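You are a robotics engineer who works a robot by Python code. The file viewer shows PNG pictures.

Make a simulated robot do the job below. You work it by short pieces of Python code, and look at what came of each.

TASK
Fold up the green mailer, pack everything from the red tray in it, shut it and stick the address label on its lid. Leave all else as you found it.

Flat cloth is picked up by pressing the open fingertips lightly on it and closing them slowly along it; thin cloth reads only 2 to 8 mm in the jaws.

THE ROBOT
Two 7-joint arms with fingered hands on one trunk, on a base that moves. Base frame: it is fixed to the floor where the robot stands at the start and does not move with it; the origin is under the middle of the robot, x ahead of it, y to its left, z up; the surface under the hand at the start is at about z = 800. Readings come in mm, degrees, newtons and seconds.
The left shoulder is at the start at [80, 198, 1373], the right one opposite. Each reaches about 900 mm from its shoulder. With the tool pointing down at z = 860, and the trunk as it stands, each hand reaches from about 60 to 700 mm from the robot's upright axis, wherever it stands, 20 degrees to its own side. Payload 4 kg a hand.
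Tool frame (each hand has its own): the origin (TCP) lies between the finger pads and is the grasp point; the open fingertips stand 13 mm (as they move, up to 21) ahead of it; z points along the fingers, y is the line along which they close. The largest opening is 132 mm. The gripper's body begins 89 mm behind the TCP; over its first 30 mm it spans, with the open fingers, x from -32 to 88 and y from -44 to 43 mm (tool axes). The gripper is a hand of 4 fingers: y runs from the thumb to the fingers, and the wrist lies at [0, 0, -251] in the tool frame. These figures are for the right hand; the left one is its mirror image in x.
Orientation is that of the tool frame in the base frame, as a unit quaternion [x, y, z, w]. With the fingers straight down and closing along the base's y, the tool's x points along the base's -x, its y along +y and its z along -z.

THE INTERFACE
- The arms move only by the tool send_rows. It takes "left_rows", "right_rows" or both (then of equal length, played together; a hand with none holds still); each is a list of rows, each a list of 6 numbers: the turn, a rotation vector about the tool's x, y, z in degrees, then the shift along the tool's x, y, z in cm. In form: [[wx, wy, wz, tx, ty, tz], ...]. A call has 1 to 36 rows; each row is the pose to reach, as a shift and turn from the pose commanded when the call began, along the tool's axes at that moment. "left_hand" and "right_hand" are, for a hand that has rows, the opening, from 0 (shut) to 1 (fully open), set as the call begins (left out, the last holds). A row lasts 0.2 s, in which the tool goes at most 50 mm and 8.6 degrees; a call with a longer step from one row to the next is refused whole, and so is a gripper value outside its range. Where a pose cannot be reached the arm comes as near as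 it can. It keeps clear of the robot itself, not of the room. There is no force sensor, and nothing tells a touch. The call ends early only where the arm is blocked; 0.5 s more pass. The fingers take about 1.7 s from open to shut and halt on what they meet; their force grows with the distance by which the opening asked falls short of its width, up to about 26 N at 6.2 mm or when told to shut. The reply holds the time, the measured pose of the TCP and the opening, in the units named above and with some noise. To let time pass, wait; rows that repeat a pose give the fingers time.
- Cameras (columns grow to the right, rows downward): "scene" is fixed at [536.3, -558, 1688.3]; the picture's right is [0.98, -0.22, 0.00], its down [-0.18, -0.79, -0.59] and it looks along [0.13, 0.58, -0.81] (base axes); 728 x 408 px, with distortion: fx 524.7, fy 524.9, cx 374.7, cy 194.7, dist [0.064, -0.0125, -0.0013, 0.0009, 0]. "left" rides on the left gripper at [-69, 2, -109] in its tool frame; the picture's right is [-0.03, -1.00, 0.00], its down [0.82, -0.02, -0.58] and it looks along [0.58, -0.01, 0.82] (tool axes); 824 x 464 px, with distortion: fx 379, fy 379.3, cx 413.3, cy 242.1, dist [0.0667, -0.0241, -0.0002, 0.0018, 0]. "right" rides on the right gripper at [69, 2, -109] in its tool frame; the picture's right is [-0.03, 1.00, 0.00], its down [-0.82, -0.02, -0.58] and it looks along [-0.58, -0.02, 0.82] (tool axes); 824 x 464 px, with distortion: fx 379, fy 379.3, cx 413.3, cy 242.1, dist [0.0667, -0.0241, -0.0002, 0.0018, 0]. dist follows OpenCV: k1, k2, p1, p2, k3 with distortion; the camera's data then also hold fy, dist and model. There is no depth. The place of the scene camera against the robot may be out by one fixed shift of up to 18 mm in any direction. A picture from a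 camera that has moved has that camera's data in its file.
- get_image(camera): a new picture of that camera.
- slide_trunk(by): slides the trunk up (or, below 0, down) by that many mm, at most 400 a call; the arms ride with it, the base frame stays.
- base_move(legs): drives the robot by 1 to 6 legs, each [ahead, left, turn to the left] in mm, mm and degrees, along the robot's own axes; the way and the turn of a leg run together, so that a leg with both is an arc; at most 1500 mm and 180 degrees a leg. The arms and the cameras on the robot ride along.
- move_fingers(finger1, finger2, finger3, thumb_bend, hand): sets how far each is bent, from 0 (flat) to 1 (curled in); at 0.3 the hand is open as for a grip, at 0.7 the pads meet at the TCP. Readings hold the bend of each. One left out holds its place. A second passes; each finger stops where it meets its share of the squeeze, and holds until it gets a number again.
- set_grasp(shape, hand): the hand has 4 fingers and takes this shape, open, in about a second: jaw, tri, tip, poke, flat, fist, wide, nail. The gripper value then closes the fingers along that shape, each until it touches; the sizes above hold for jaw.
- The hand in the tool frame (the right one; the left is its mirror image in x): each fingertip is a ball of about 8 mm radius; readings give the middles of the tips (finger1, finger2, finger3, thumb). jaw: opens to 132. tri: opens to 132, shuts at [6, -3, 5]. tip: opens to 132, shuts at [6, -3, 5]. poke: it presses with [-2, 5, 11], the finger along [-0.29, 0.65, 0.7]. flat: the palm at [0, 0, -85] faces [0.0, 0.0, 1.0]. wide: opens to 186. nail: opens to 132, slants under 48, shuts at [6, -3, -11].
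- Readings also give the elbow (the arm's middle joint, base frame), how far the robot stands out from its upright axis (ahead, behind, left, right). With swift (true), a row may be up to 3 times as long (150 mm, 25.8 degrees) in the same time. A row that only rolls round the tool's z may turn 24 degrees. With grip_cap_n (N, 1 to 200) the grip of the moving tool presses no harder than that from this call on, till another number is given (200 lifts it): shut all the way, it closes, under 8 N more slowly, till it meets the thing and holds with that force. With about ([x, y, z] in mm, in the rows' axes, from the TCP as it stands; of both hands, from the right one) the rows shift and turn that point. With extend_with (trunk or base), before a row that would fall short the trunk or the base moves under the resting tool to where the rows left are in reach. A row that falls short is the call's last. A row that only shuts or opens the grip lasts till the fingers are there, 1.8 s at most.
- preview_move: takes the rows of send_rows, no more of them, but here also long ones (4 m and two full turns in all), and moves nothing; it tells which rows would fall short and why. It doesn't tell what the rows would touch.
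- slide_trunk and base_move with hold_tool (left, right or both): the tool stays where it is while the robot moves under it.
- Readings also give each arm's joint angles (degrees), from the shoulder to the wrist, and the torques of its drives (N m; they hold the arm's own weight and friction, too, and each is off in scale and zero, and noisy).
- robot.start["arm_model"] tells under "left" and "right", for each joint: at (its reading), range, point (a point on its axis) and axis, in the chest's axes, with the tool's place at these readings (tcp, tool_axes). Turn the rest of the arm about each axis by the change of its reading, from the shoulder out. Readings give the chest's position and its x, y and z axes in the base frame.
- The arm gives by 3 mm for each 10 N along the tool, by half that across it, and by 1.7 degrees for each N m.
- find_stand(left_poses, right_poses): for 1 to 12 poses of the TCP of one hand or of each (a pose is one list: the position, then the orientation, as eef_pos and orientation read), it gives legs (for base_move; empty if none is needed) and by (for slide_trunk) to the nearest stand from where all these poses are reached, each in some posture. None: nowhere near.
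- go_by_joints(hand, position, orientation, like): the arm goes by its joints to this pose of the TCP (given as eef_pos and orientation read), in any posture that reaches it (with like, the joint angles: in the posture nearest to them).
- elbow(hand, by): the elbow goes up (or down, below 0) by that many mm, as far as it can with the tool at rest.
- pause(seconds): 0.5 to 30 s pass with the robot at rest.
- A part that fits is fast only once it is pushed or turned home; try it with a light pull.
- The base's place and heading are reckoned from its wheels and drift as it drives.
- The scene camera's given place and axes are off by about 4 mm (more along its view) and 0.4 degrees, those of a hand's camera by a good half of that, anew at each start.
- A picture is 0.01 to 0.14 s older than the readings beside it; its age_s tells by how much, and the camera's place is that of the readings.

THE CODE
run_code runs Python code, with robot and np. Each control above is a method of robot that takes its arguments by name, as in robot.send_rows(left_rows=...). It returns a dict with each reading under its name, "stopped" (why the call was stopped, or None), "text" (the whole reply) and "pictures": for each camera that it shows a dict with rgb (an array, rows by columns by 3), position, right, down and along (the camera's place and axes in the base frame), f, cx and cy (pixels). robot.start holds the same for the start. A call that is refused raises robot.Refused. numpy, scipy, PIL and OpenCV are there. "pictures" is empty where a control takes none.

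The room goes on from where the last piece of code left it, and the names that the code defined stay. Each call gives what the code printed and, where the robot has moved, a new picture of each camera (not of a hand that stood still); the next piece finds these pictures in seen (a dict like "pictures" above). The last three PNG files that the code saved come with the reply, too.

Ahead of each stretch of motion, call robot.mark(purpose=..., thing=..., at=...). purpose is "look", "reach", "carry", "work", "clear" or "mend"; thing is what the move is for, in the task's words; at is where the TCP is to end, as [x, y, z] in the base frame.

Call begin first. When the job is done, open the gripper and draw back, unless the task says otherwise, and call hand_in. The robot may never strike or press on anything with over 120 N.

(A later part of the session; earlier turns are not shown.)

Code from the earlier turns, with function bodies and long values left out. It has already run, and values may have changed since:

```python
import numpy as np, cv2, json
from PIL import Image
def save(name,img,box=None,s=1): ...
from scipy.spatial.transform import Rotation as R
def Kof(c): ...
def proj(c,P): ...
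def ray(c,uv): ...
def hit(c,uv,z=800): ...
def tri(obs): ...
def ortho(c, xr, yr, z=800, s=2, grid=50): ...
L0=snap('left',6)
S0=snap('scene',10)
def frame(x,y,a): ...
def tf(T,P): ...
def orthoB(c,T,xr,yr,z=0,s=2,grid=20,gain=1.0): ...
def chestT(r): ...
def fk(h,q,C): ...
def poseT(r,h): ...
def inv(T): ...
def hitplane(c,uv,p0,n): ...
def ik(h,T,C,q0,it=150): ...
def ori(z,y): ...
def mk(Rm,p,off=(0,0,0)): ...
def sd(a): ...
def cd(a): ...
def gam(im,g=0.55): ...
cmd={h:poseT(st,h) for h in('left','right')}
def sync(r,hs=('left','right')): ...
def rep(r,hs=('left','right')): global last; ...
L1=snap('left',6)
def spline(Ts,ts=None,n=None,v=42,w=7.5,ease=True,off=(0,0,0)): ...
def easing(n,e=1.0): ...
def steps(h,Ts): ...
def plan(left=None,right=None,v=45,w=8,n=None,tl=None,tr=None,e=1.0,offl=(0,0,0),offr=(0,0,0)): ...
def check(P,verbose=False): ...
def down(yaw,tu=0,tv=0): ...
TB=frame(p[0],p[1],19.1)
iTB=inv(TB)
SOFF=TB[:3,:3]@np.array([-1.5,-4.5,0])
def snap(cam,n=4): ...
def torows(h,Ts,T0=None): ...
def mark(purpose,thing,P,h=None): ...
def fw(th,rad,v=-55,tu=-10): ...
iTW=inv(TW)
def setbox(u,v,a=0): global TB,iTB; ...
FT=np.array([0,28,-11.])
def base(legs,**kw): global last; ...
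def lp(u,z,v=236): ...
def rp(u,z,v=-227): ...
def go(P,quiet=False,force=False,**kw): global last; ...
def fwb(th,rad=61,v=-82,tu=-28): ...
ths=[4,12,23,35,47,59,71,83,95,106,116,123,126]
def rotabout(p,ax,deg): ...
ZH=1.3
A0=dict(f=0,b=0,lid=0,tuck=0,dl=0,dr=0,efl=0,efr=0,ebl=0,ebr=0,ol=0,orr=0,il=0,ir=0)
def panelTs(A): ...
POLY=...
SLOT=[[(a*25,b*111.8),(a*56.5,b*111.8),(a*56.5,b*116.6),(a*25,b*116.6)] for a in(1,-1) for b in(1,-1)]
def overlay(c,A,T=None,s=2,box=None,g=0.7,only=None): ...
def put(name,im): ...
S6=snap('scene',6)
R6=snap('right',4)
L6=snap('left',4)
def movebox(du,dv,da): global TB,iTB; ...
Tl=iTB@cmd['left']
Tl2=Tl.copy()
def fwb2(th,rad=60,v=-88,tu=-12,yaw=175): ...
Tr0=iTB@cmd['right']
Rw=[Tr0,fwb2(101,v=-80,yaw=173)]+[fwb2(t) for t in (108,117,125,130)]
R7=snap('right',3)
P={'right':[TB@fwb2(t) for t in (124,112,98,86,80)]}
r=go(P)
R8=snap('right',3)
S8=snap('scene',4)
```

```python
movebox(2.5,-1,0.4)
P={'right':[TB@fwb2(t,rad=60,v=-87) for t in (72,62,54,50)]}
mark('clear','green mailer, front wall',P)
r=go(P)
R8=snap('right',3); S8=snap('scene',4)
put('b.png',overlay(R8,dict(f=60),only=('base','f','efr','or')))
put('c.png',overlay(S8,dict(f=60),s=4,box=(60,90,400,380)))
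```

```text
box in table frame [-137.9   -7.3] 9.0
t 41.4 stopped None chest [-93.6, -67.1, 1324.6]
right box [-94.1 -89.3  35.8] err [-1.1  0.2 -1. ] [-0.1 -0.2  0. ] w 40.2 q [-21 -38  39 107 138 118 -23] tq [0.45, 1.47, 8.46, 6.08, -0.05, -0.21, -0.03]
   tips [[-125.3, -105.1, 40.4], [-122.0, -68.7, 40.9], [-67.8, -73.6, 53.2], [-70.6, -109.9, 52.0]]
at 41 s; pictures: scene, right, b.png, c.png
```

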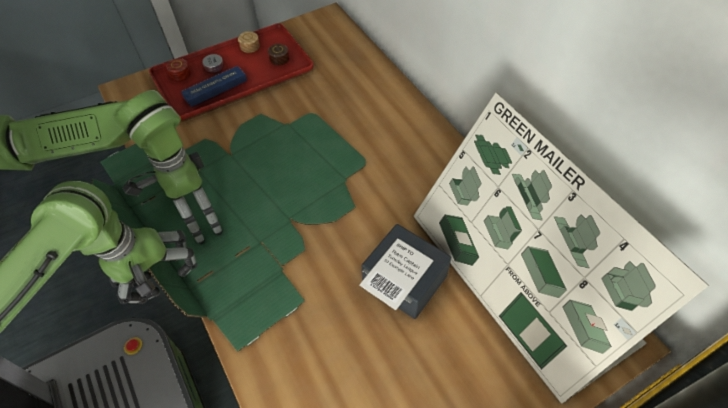

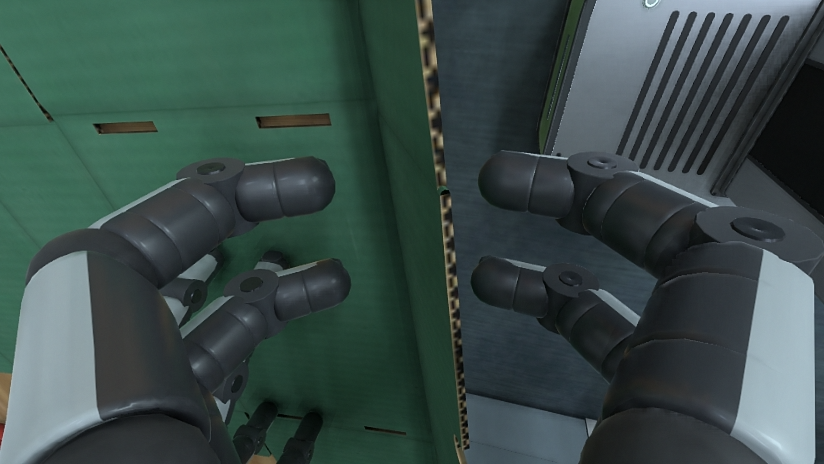

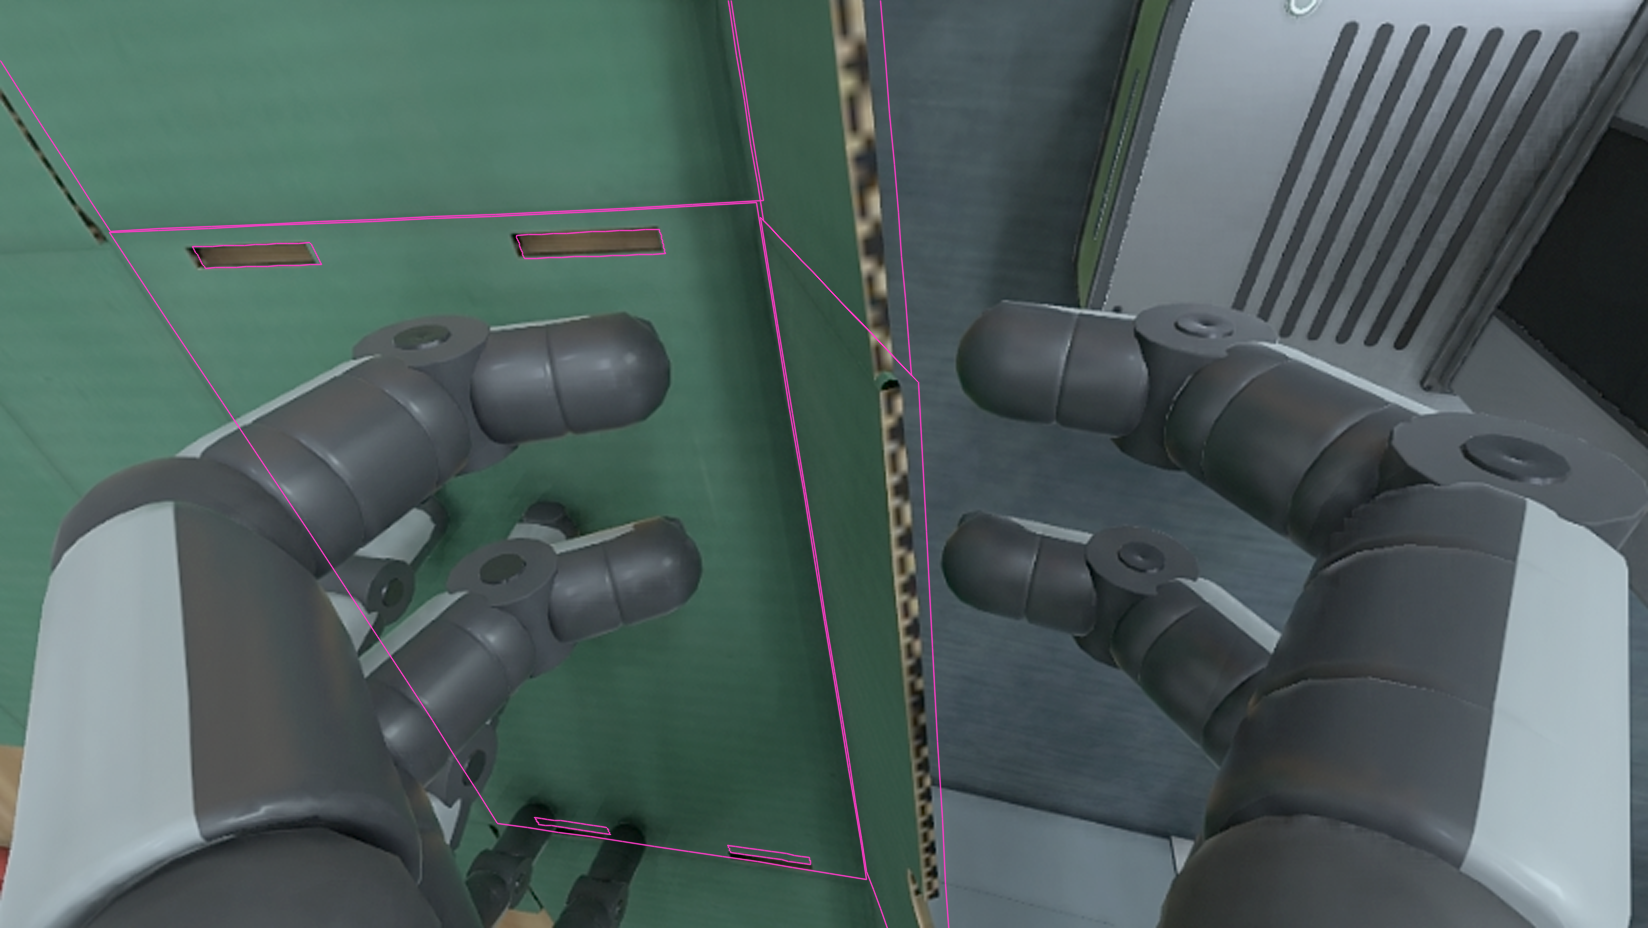

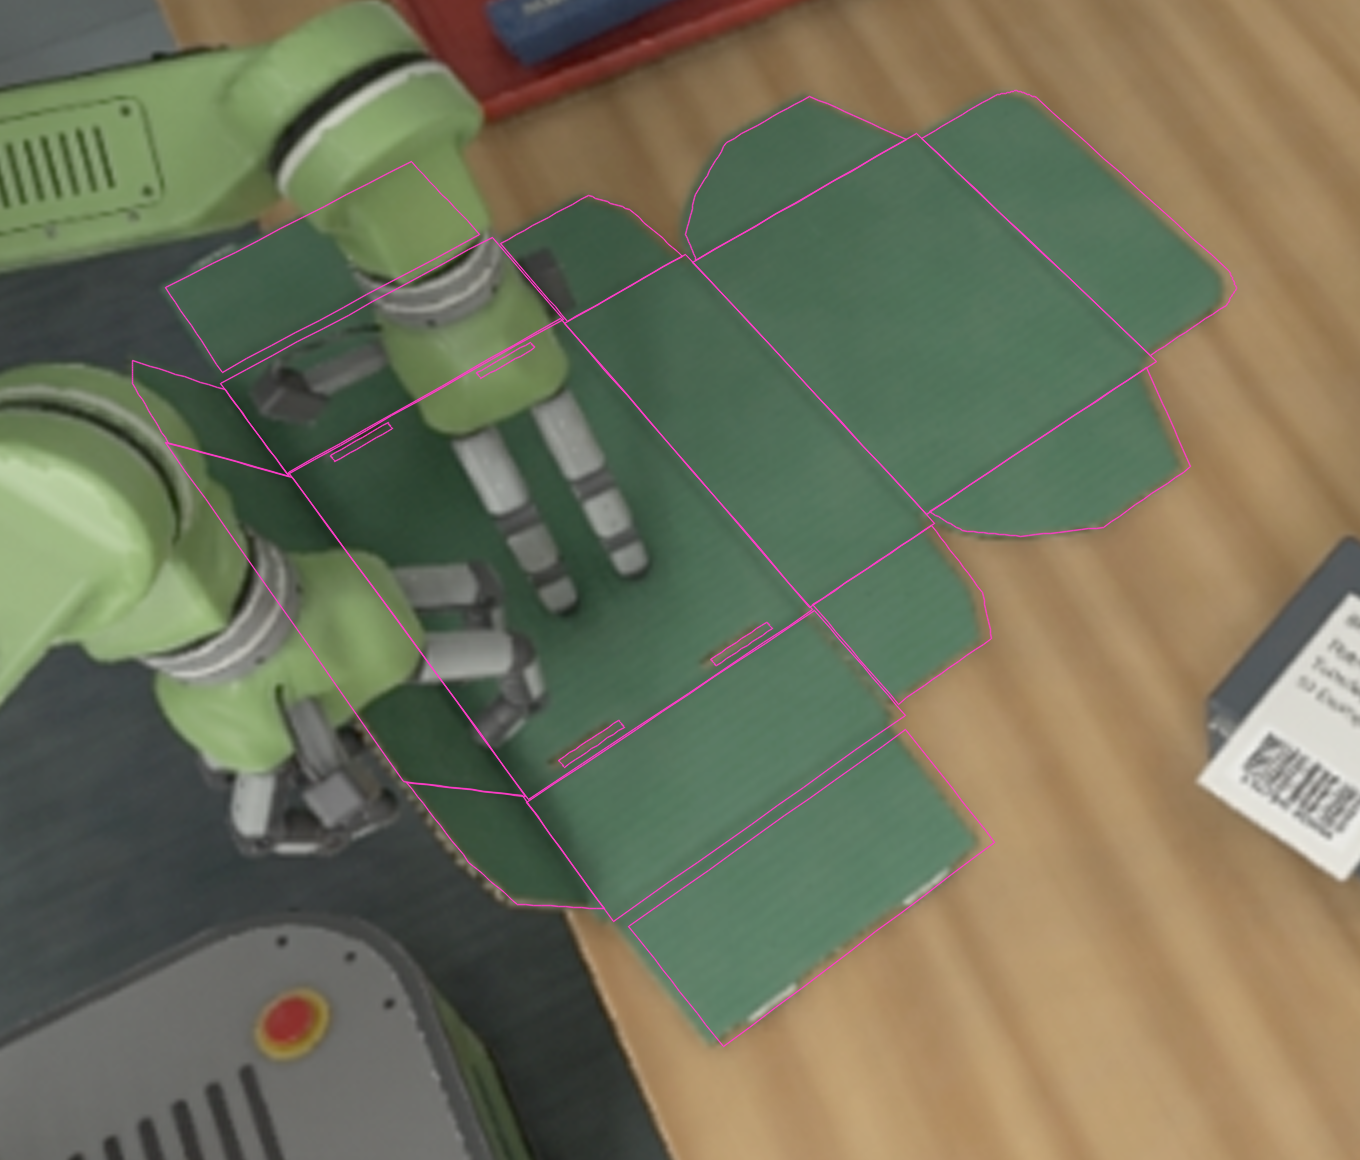

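```python
def hold(u,v,z,yaw=-90): return mk(down(yaw),[u,v,z])
ths=[58,68,80,92,104,116,128,140,151,161,168,172]
Tl0=iTB@cmd['left']; print(Tl0[:3,3])
f,_=spline([Tl0,hold(45,37,5,-93)])
Lw=[f(s) for s in (0.2,0.55,0.85,1)]; Lw[-1][2,3]=4
Lw+= [hold(45,37,3,-93)]*(len(ths)-4)
P={'left':[TB@T for T in Lw],'right':[TB@fwb2(t,rad=60,v=-89,tu=-12,yaw=176) for t in ths]}
mark('work','green mailer, front wall',P)
r=go(P)
R7=snap('right',3)
put('a.png',overlay(R7,dict(f=170),only=('base','f','efr','or')))
P={'right':[TB@fwb2(t,rad=60,v=-89,tu=-12,yaw=177) for t in (165,148,128,108,90,77,72)]}
mark('clear','green mailer, front wall',P)
r=go(P)
R8=snap('right',3); S8=snap('scene',4)
put('b.png',overlay(R8,dict(f=85),only=('base','f','efr','or')))
put('c.png',overlay(S8,dict(f=85),s=4,box=(60,90,400,380)))
```

```text
[19.53919419 34.71956934  3.        ]
t 44.3 stopped None chest [-100.8, -68.6, 1324.1]
left box [42.7 34.5 14. ] err [-2.3 -2.5 11. ] [-0.1 -0.9  0.6] w 130.1 q [-22  -9  51  55 139 120  78] tq [-2.21, 2.74, 4.49, 0.38, 0.86, 1.16, 0.16]
   tips [[21.8, -38.6, 9.2], [58.1, -37.8, 9.8], [63.5, 107.8, 9.1], [29.1, 109.1, 8.9]]
right box [  5.7 -89.8  29.5] err [-5.8  1.2 13.2] [1.  0.4 0.5] w 41.3 q [-16 -18  38  87 140 118 -29] tq [0.53, 6.02, 4.74, -0.39, -0.39, -2.88, 0.28]
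   tips [[-25.1, -106.2, 36.6], [-23.0, -71.0, 39.4], [31.8, -73.6, 46.9], [29.9, -110.0, 45.2]]
t 46.1 stopped None chest [-96.2, -64.9, 1324.9]
right box [-75.7 -90.8  51.1] err [-0.8 -0.4 -0.3] [ 0.2 -0.2 -0. ] w 39.6 q [-20 -35  42 104 136 122 -29] tq [0.23, 3.12, 9.37, 5.56, -0.19, -0.03, -0.02]
   tips [[-106.3, -107.5, 56.4], [-104.6, -71.1, 56.0], [-49.9, -74.2, 68.5], [-51.5, -110.7, 67.4]]
at 46 s; pictures: scene, right, left, a.png, b.png, c.png
```

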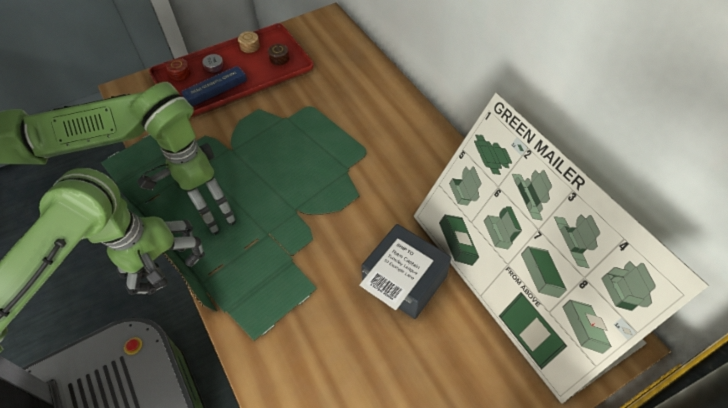

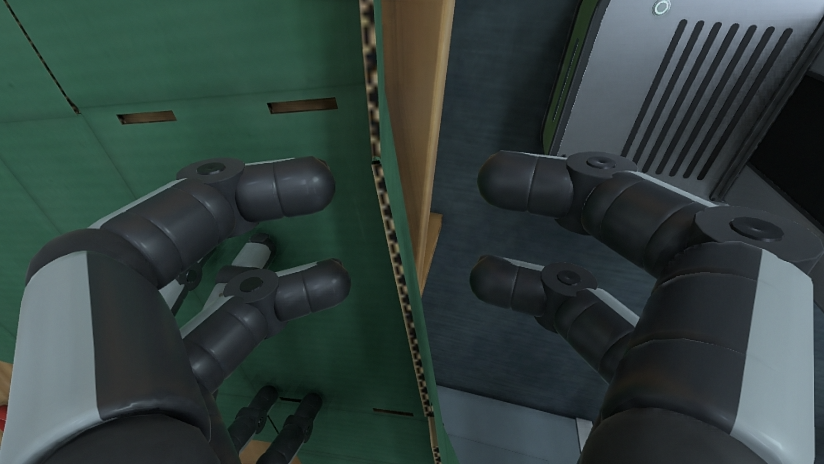

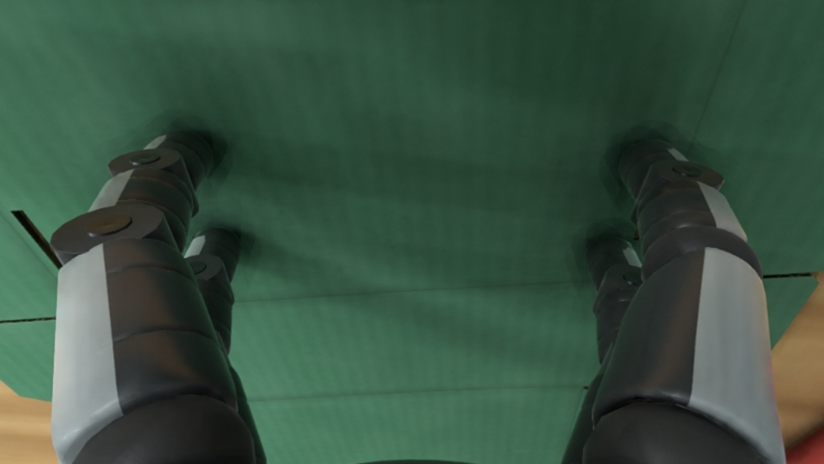

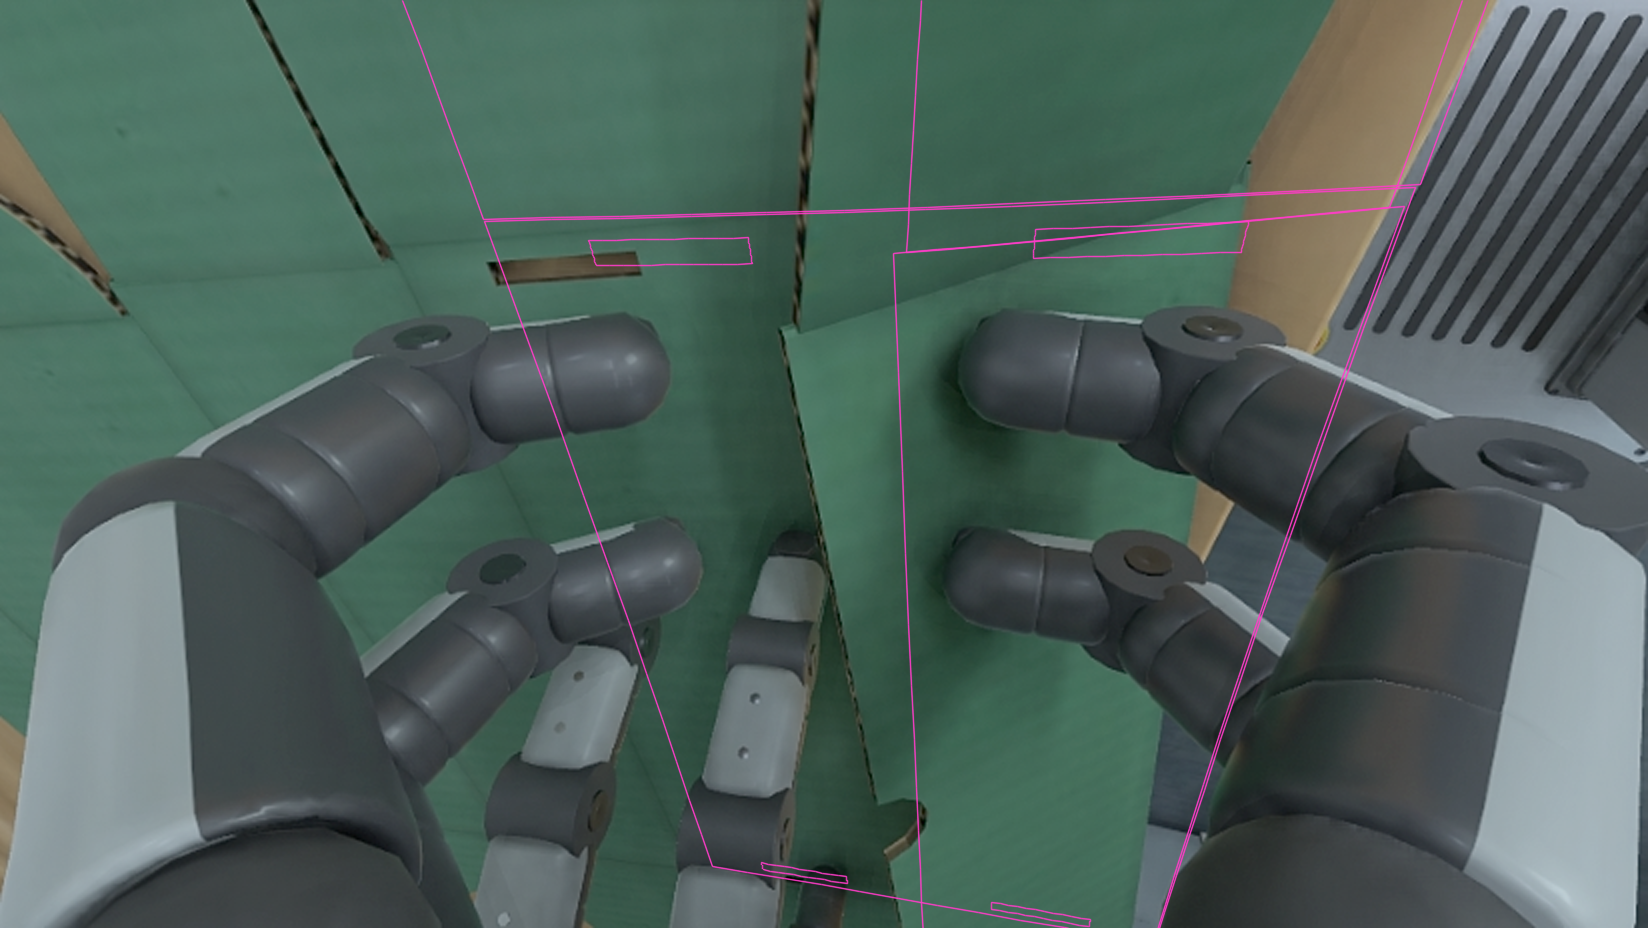

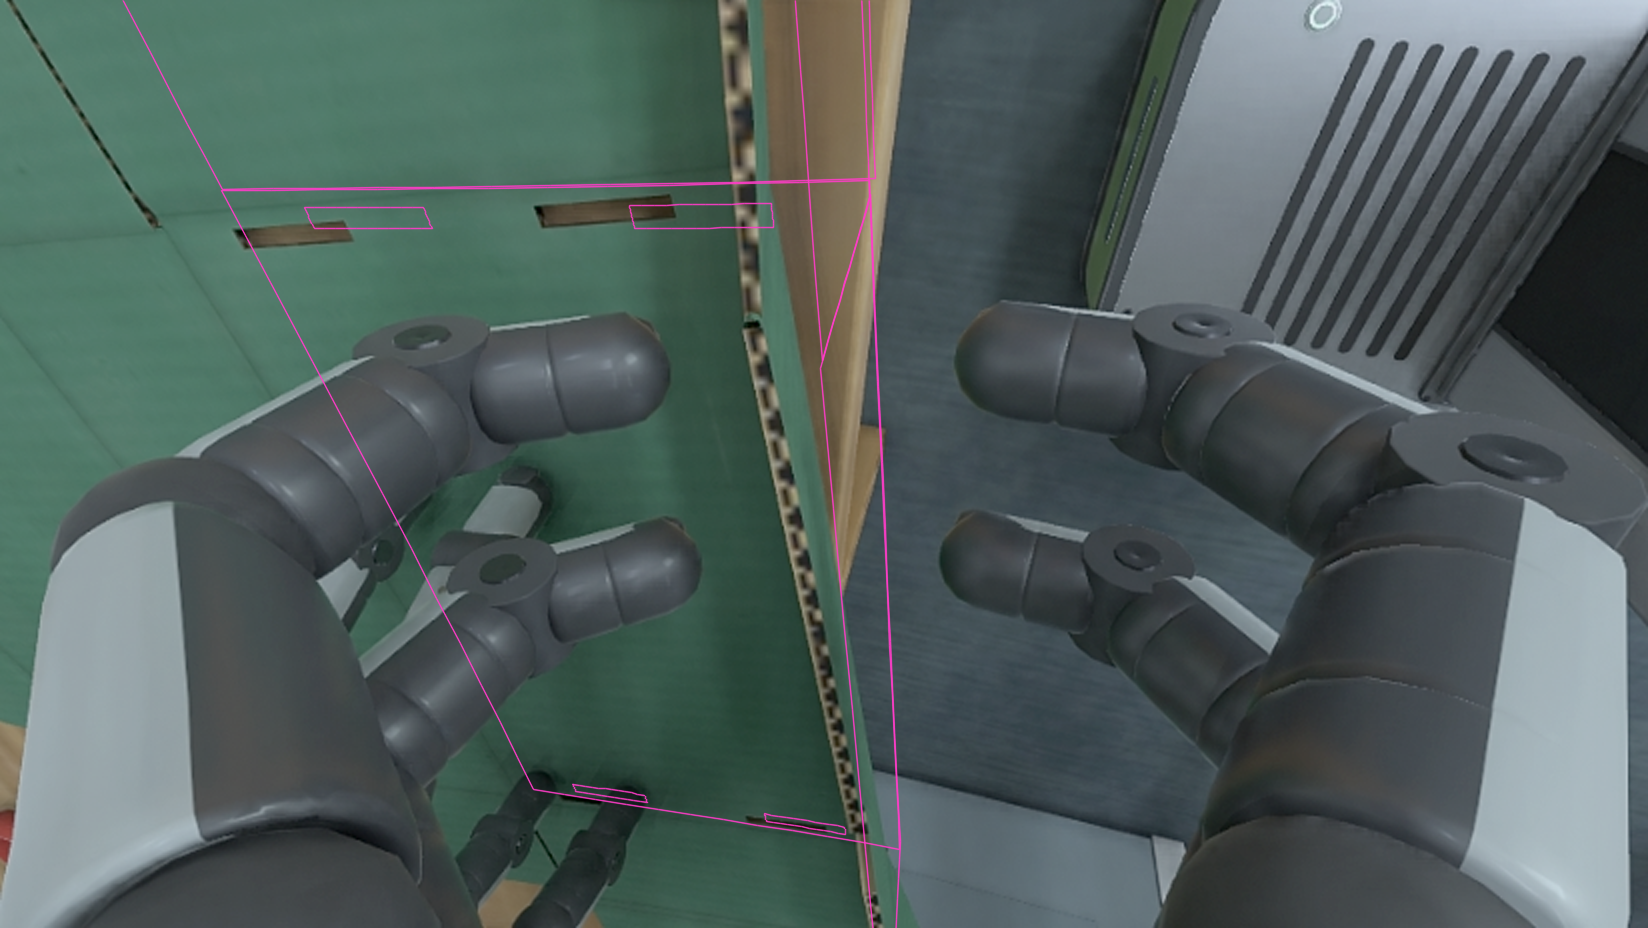

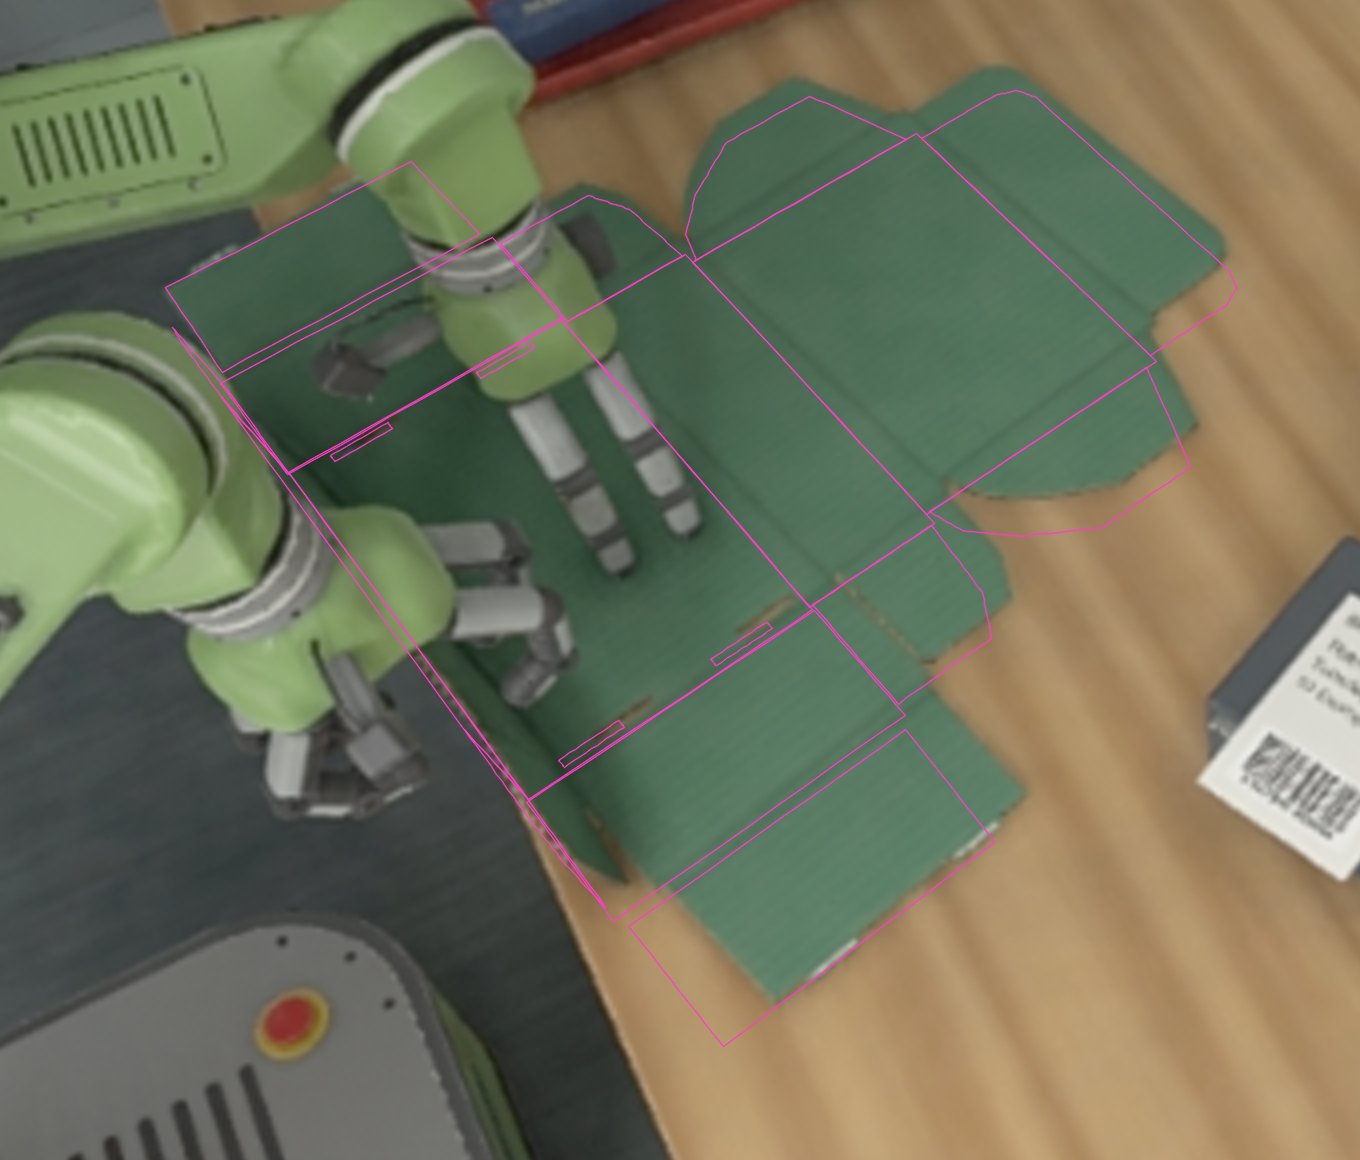

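```python
from scipy.optimize import least_squares
def fit(obs,A,free,T0=None,tilt=False):
    """obs: (cam,panel,(u,v[,z]),(px,py))"""
    T0=TB if T0 is None else T0
    def mkT(x):
        D=frame(*x[:3]); D[2,3]=0; return T0@D
    def res(x):
        AA={**A,**dict(zip(free,x[3:]))}; PT=panelTs(AA); T=mkT(x); o=[]
        for c,k,p,uv in obs:
            p=list(p)+([2.5 if k=='base' else ZH] if len(p)==2 else [])
            W=tf(T@PT[k],p); dist=np.linalg.norm(W-c['position'])
            o+=list((proj(c,W)-uv)*dist/c['f']*(0.4 if c['f']>500 else 1))
        return np.array(o+list(np.array(x[:3])*0.01))
    s=least_squares(res,[0,0,0]+[A.get(k,0) for k in free])
    print('pose',s.x[:3].round(1),dict(zip(free,s.x[3:].round(1))),'res',s.fun[:-3].round(1))
    return s.x[:3],{**A,**dict(zip(free,s.x[3:]))}
obs=[(R8,'base',(56.5,-116.6),(117,115)),(R8,'base',(25,-111.8),(176,120)),(R8,'base',(-25,-116.6),(267,103)),(R8,'base',(-56.5,-111.8),(338,108)),(R8,'base',(-25,114.2),(373,410)),
     (R8,'f',(-152,-117.5),(376,163))]
x,A=fit(obs,dict(f=80),['f'])
movebox(*x)
obs=[(R7,'base',(56.5,-116.6),(243,131)),(R7,'base',(25,-111.8),(320,137)),(R7,'f',(-152,-117.5),(391,165)),(R7,'f',(-152,-10),(438,401))]
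x2,A2=fit(obs,dict(f=140),['f'])
put('b.png',overlay(R8,A,only=('base','f','efr','or')))
put('a.png',overlay(R7,A2,only=('base','f','efr','or')))
put('c.png',overlay(S8,A,s=4,box=(60,90,400,380)))
```

```text
pose [14.8  1.5  3.7] {'f': np.float64(74.2)} res [ 0.7  0.   0.9  0.7 -0.   0.1 -0.9  0.6 -0.2 -3.  -0.1 -0.4]
box in table frame [-123.4   -3.5] 12.7
pose [ 1.  -1.4 -0. ] {'f': np.float64(144.3)} res [ 0.  -0.3 -0.3  0.   0.   0.6  0.3 -0.4]
at 46 s; pictures: b.png, a.png, c.png
```

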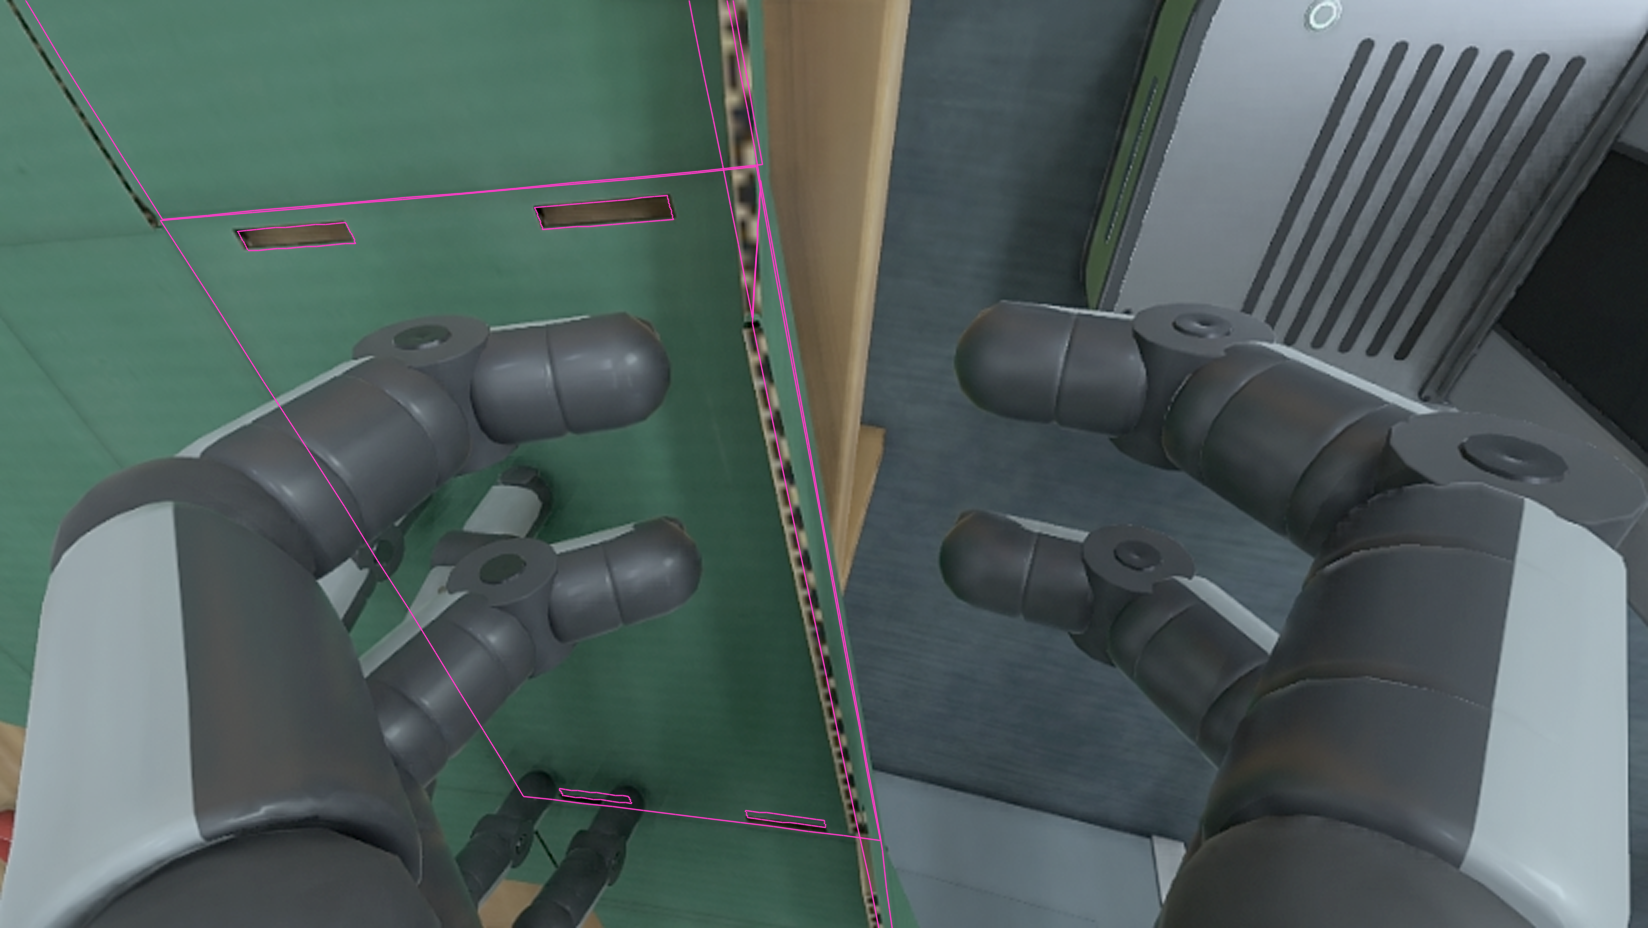

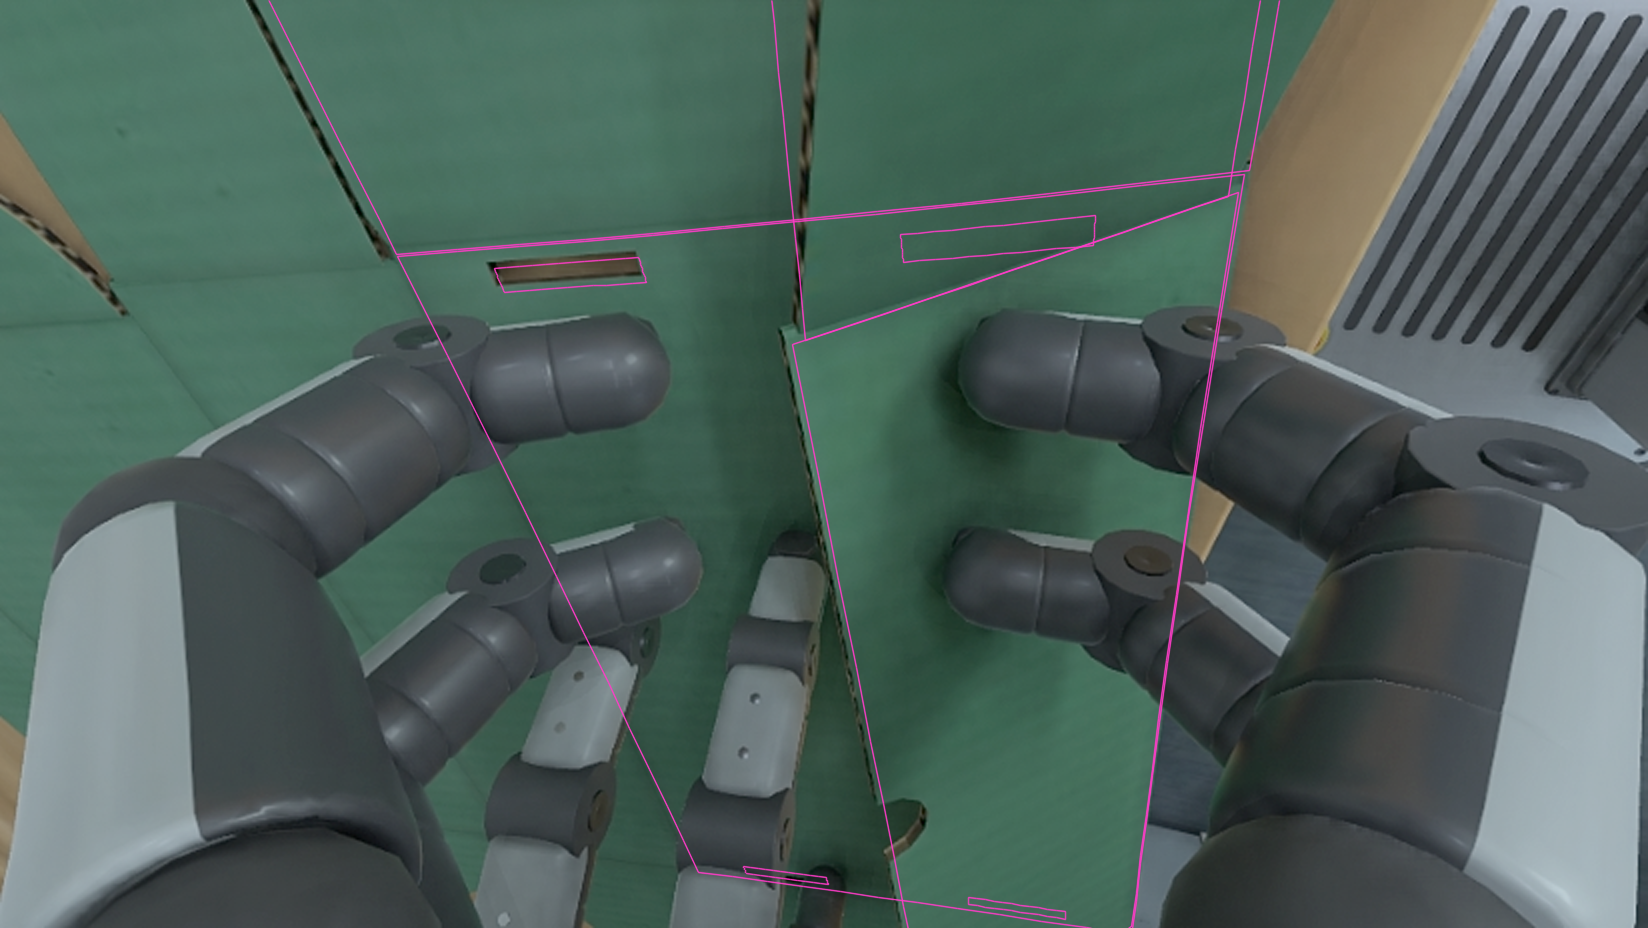

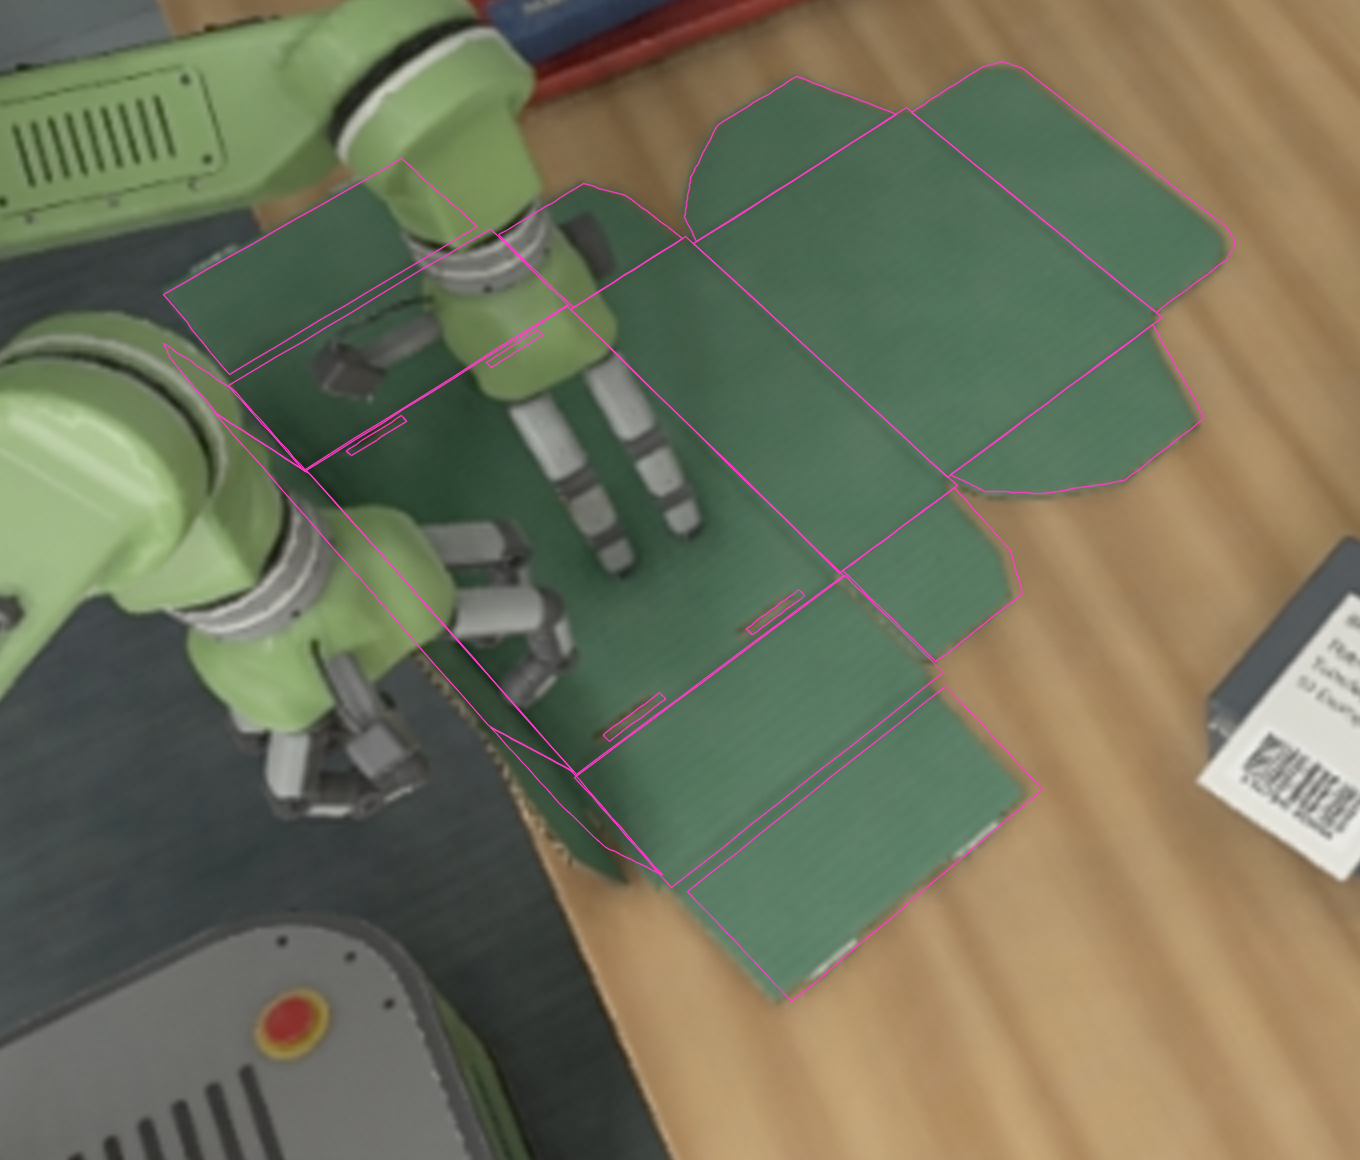

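```python
import time
S0c=dict(S0); S0c['position']=S0['position']+SOFF
save('a.png',gam(S0['rgb'],0.7),(140,15,325,130),8)
save('b.png',gam(L0['rgb'],0.8),(220,0,540,290),3.5)
save('c.png',gam(L1['rgb'],0.8),(390,0,780,190),3.5)
```

```text
at 46 s; pictures: a.png, b.png, c.png
```

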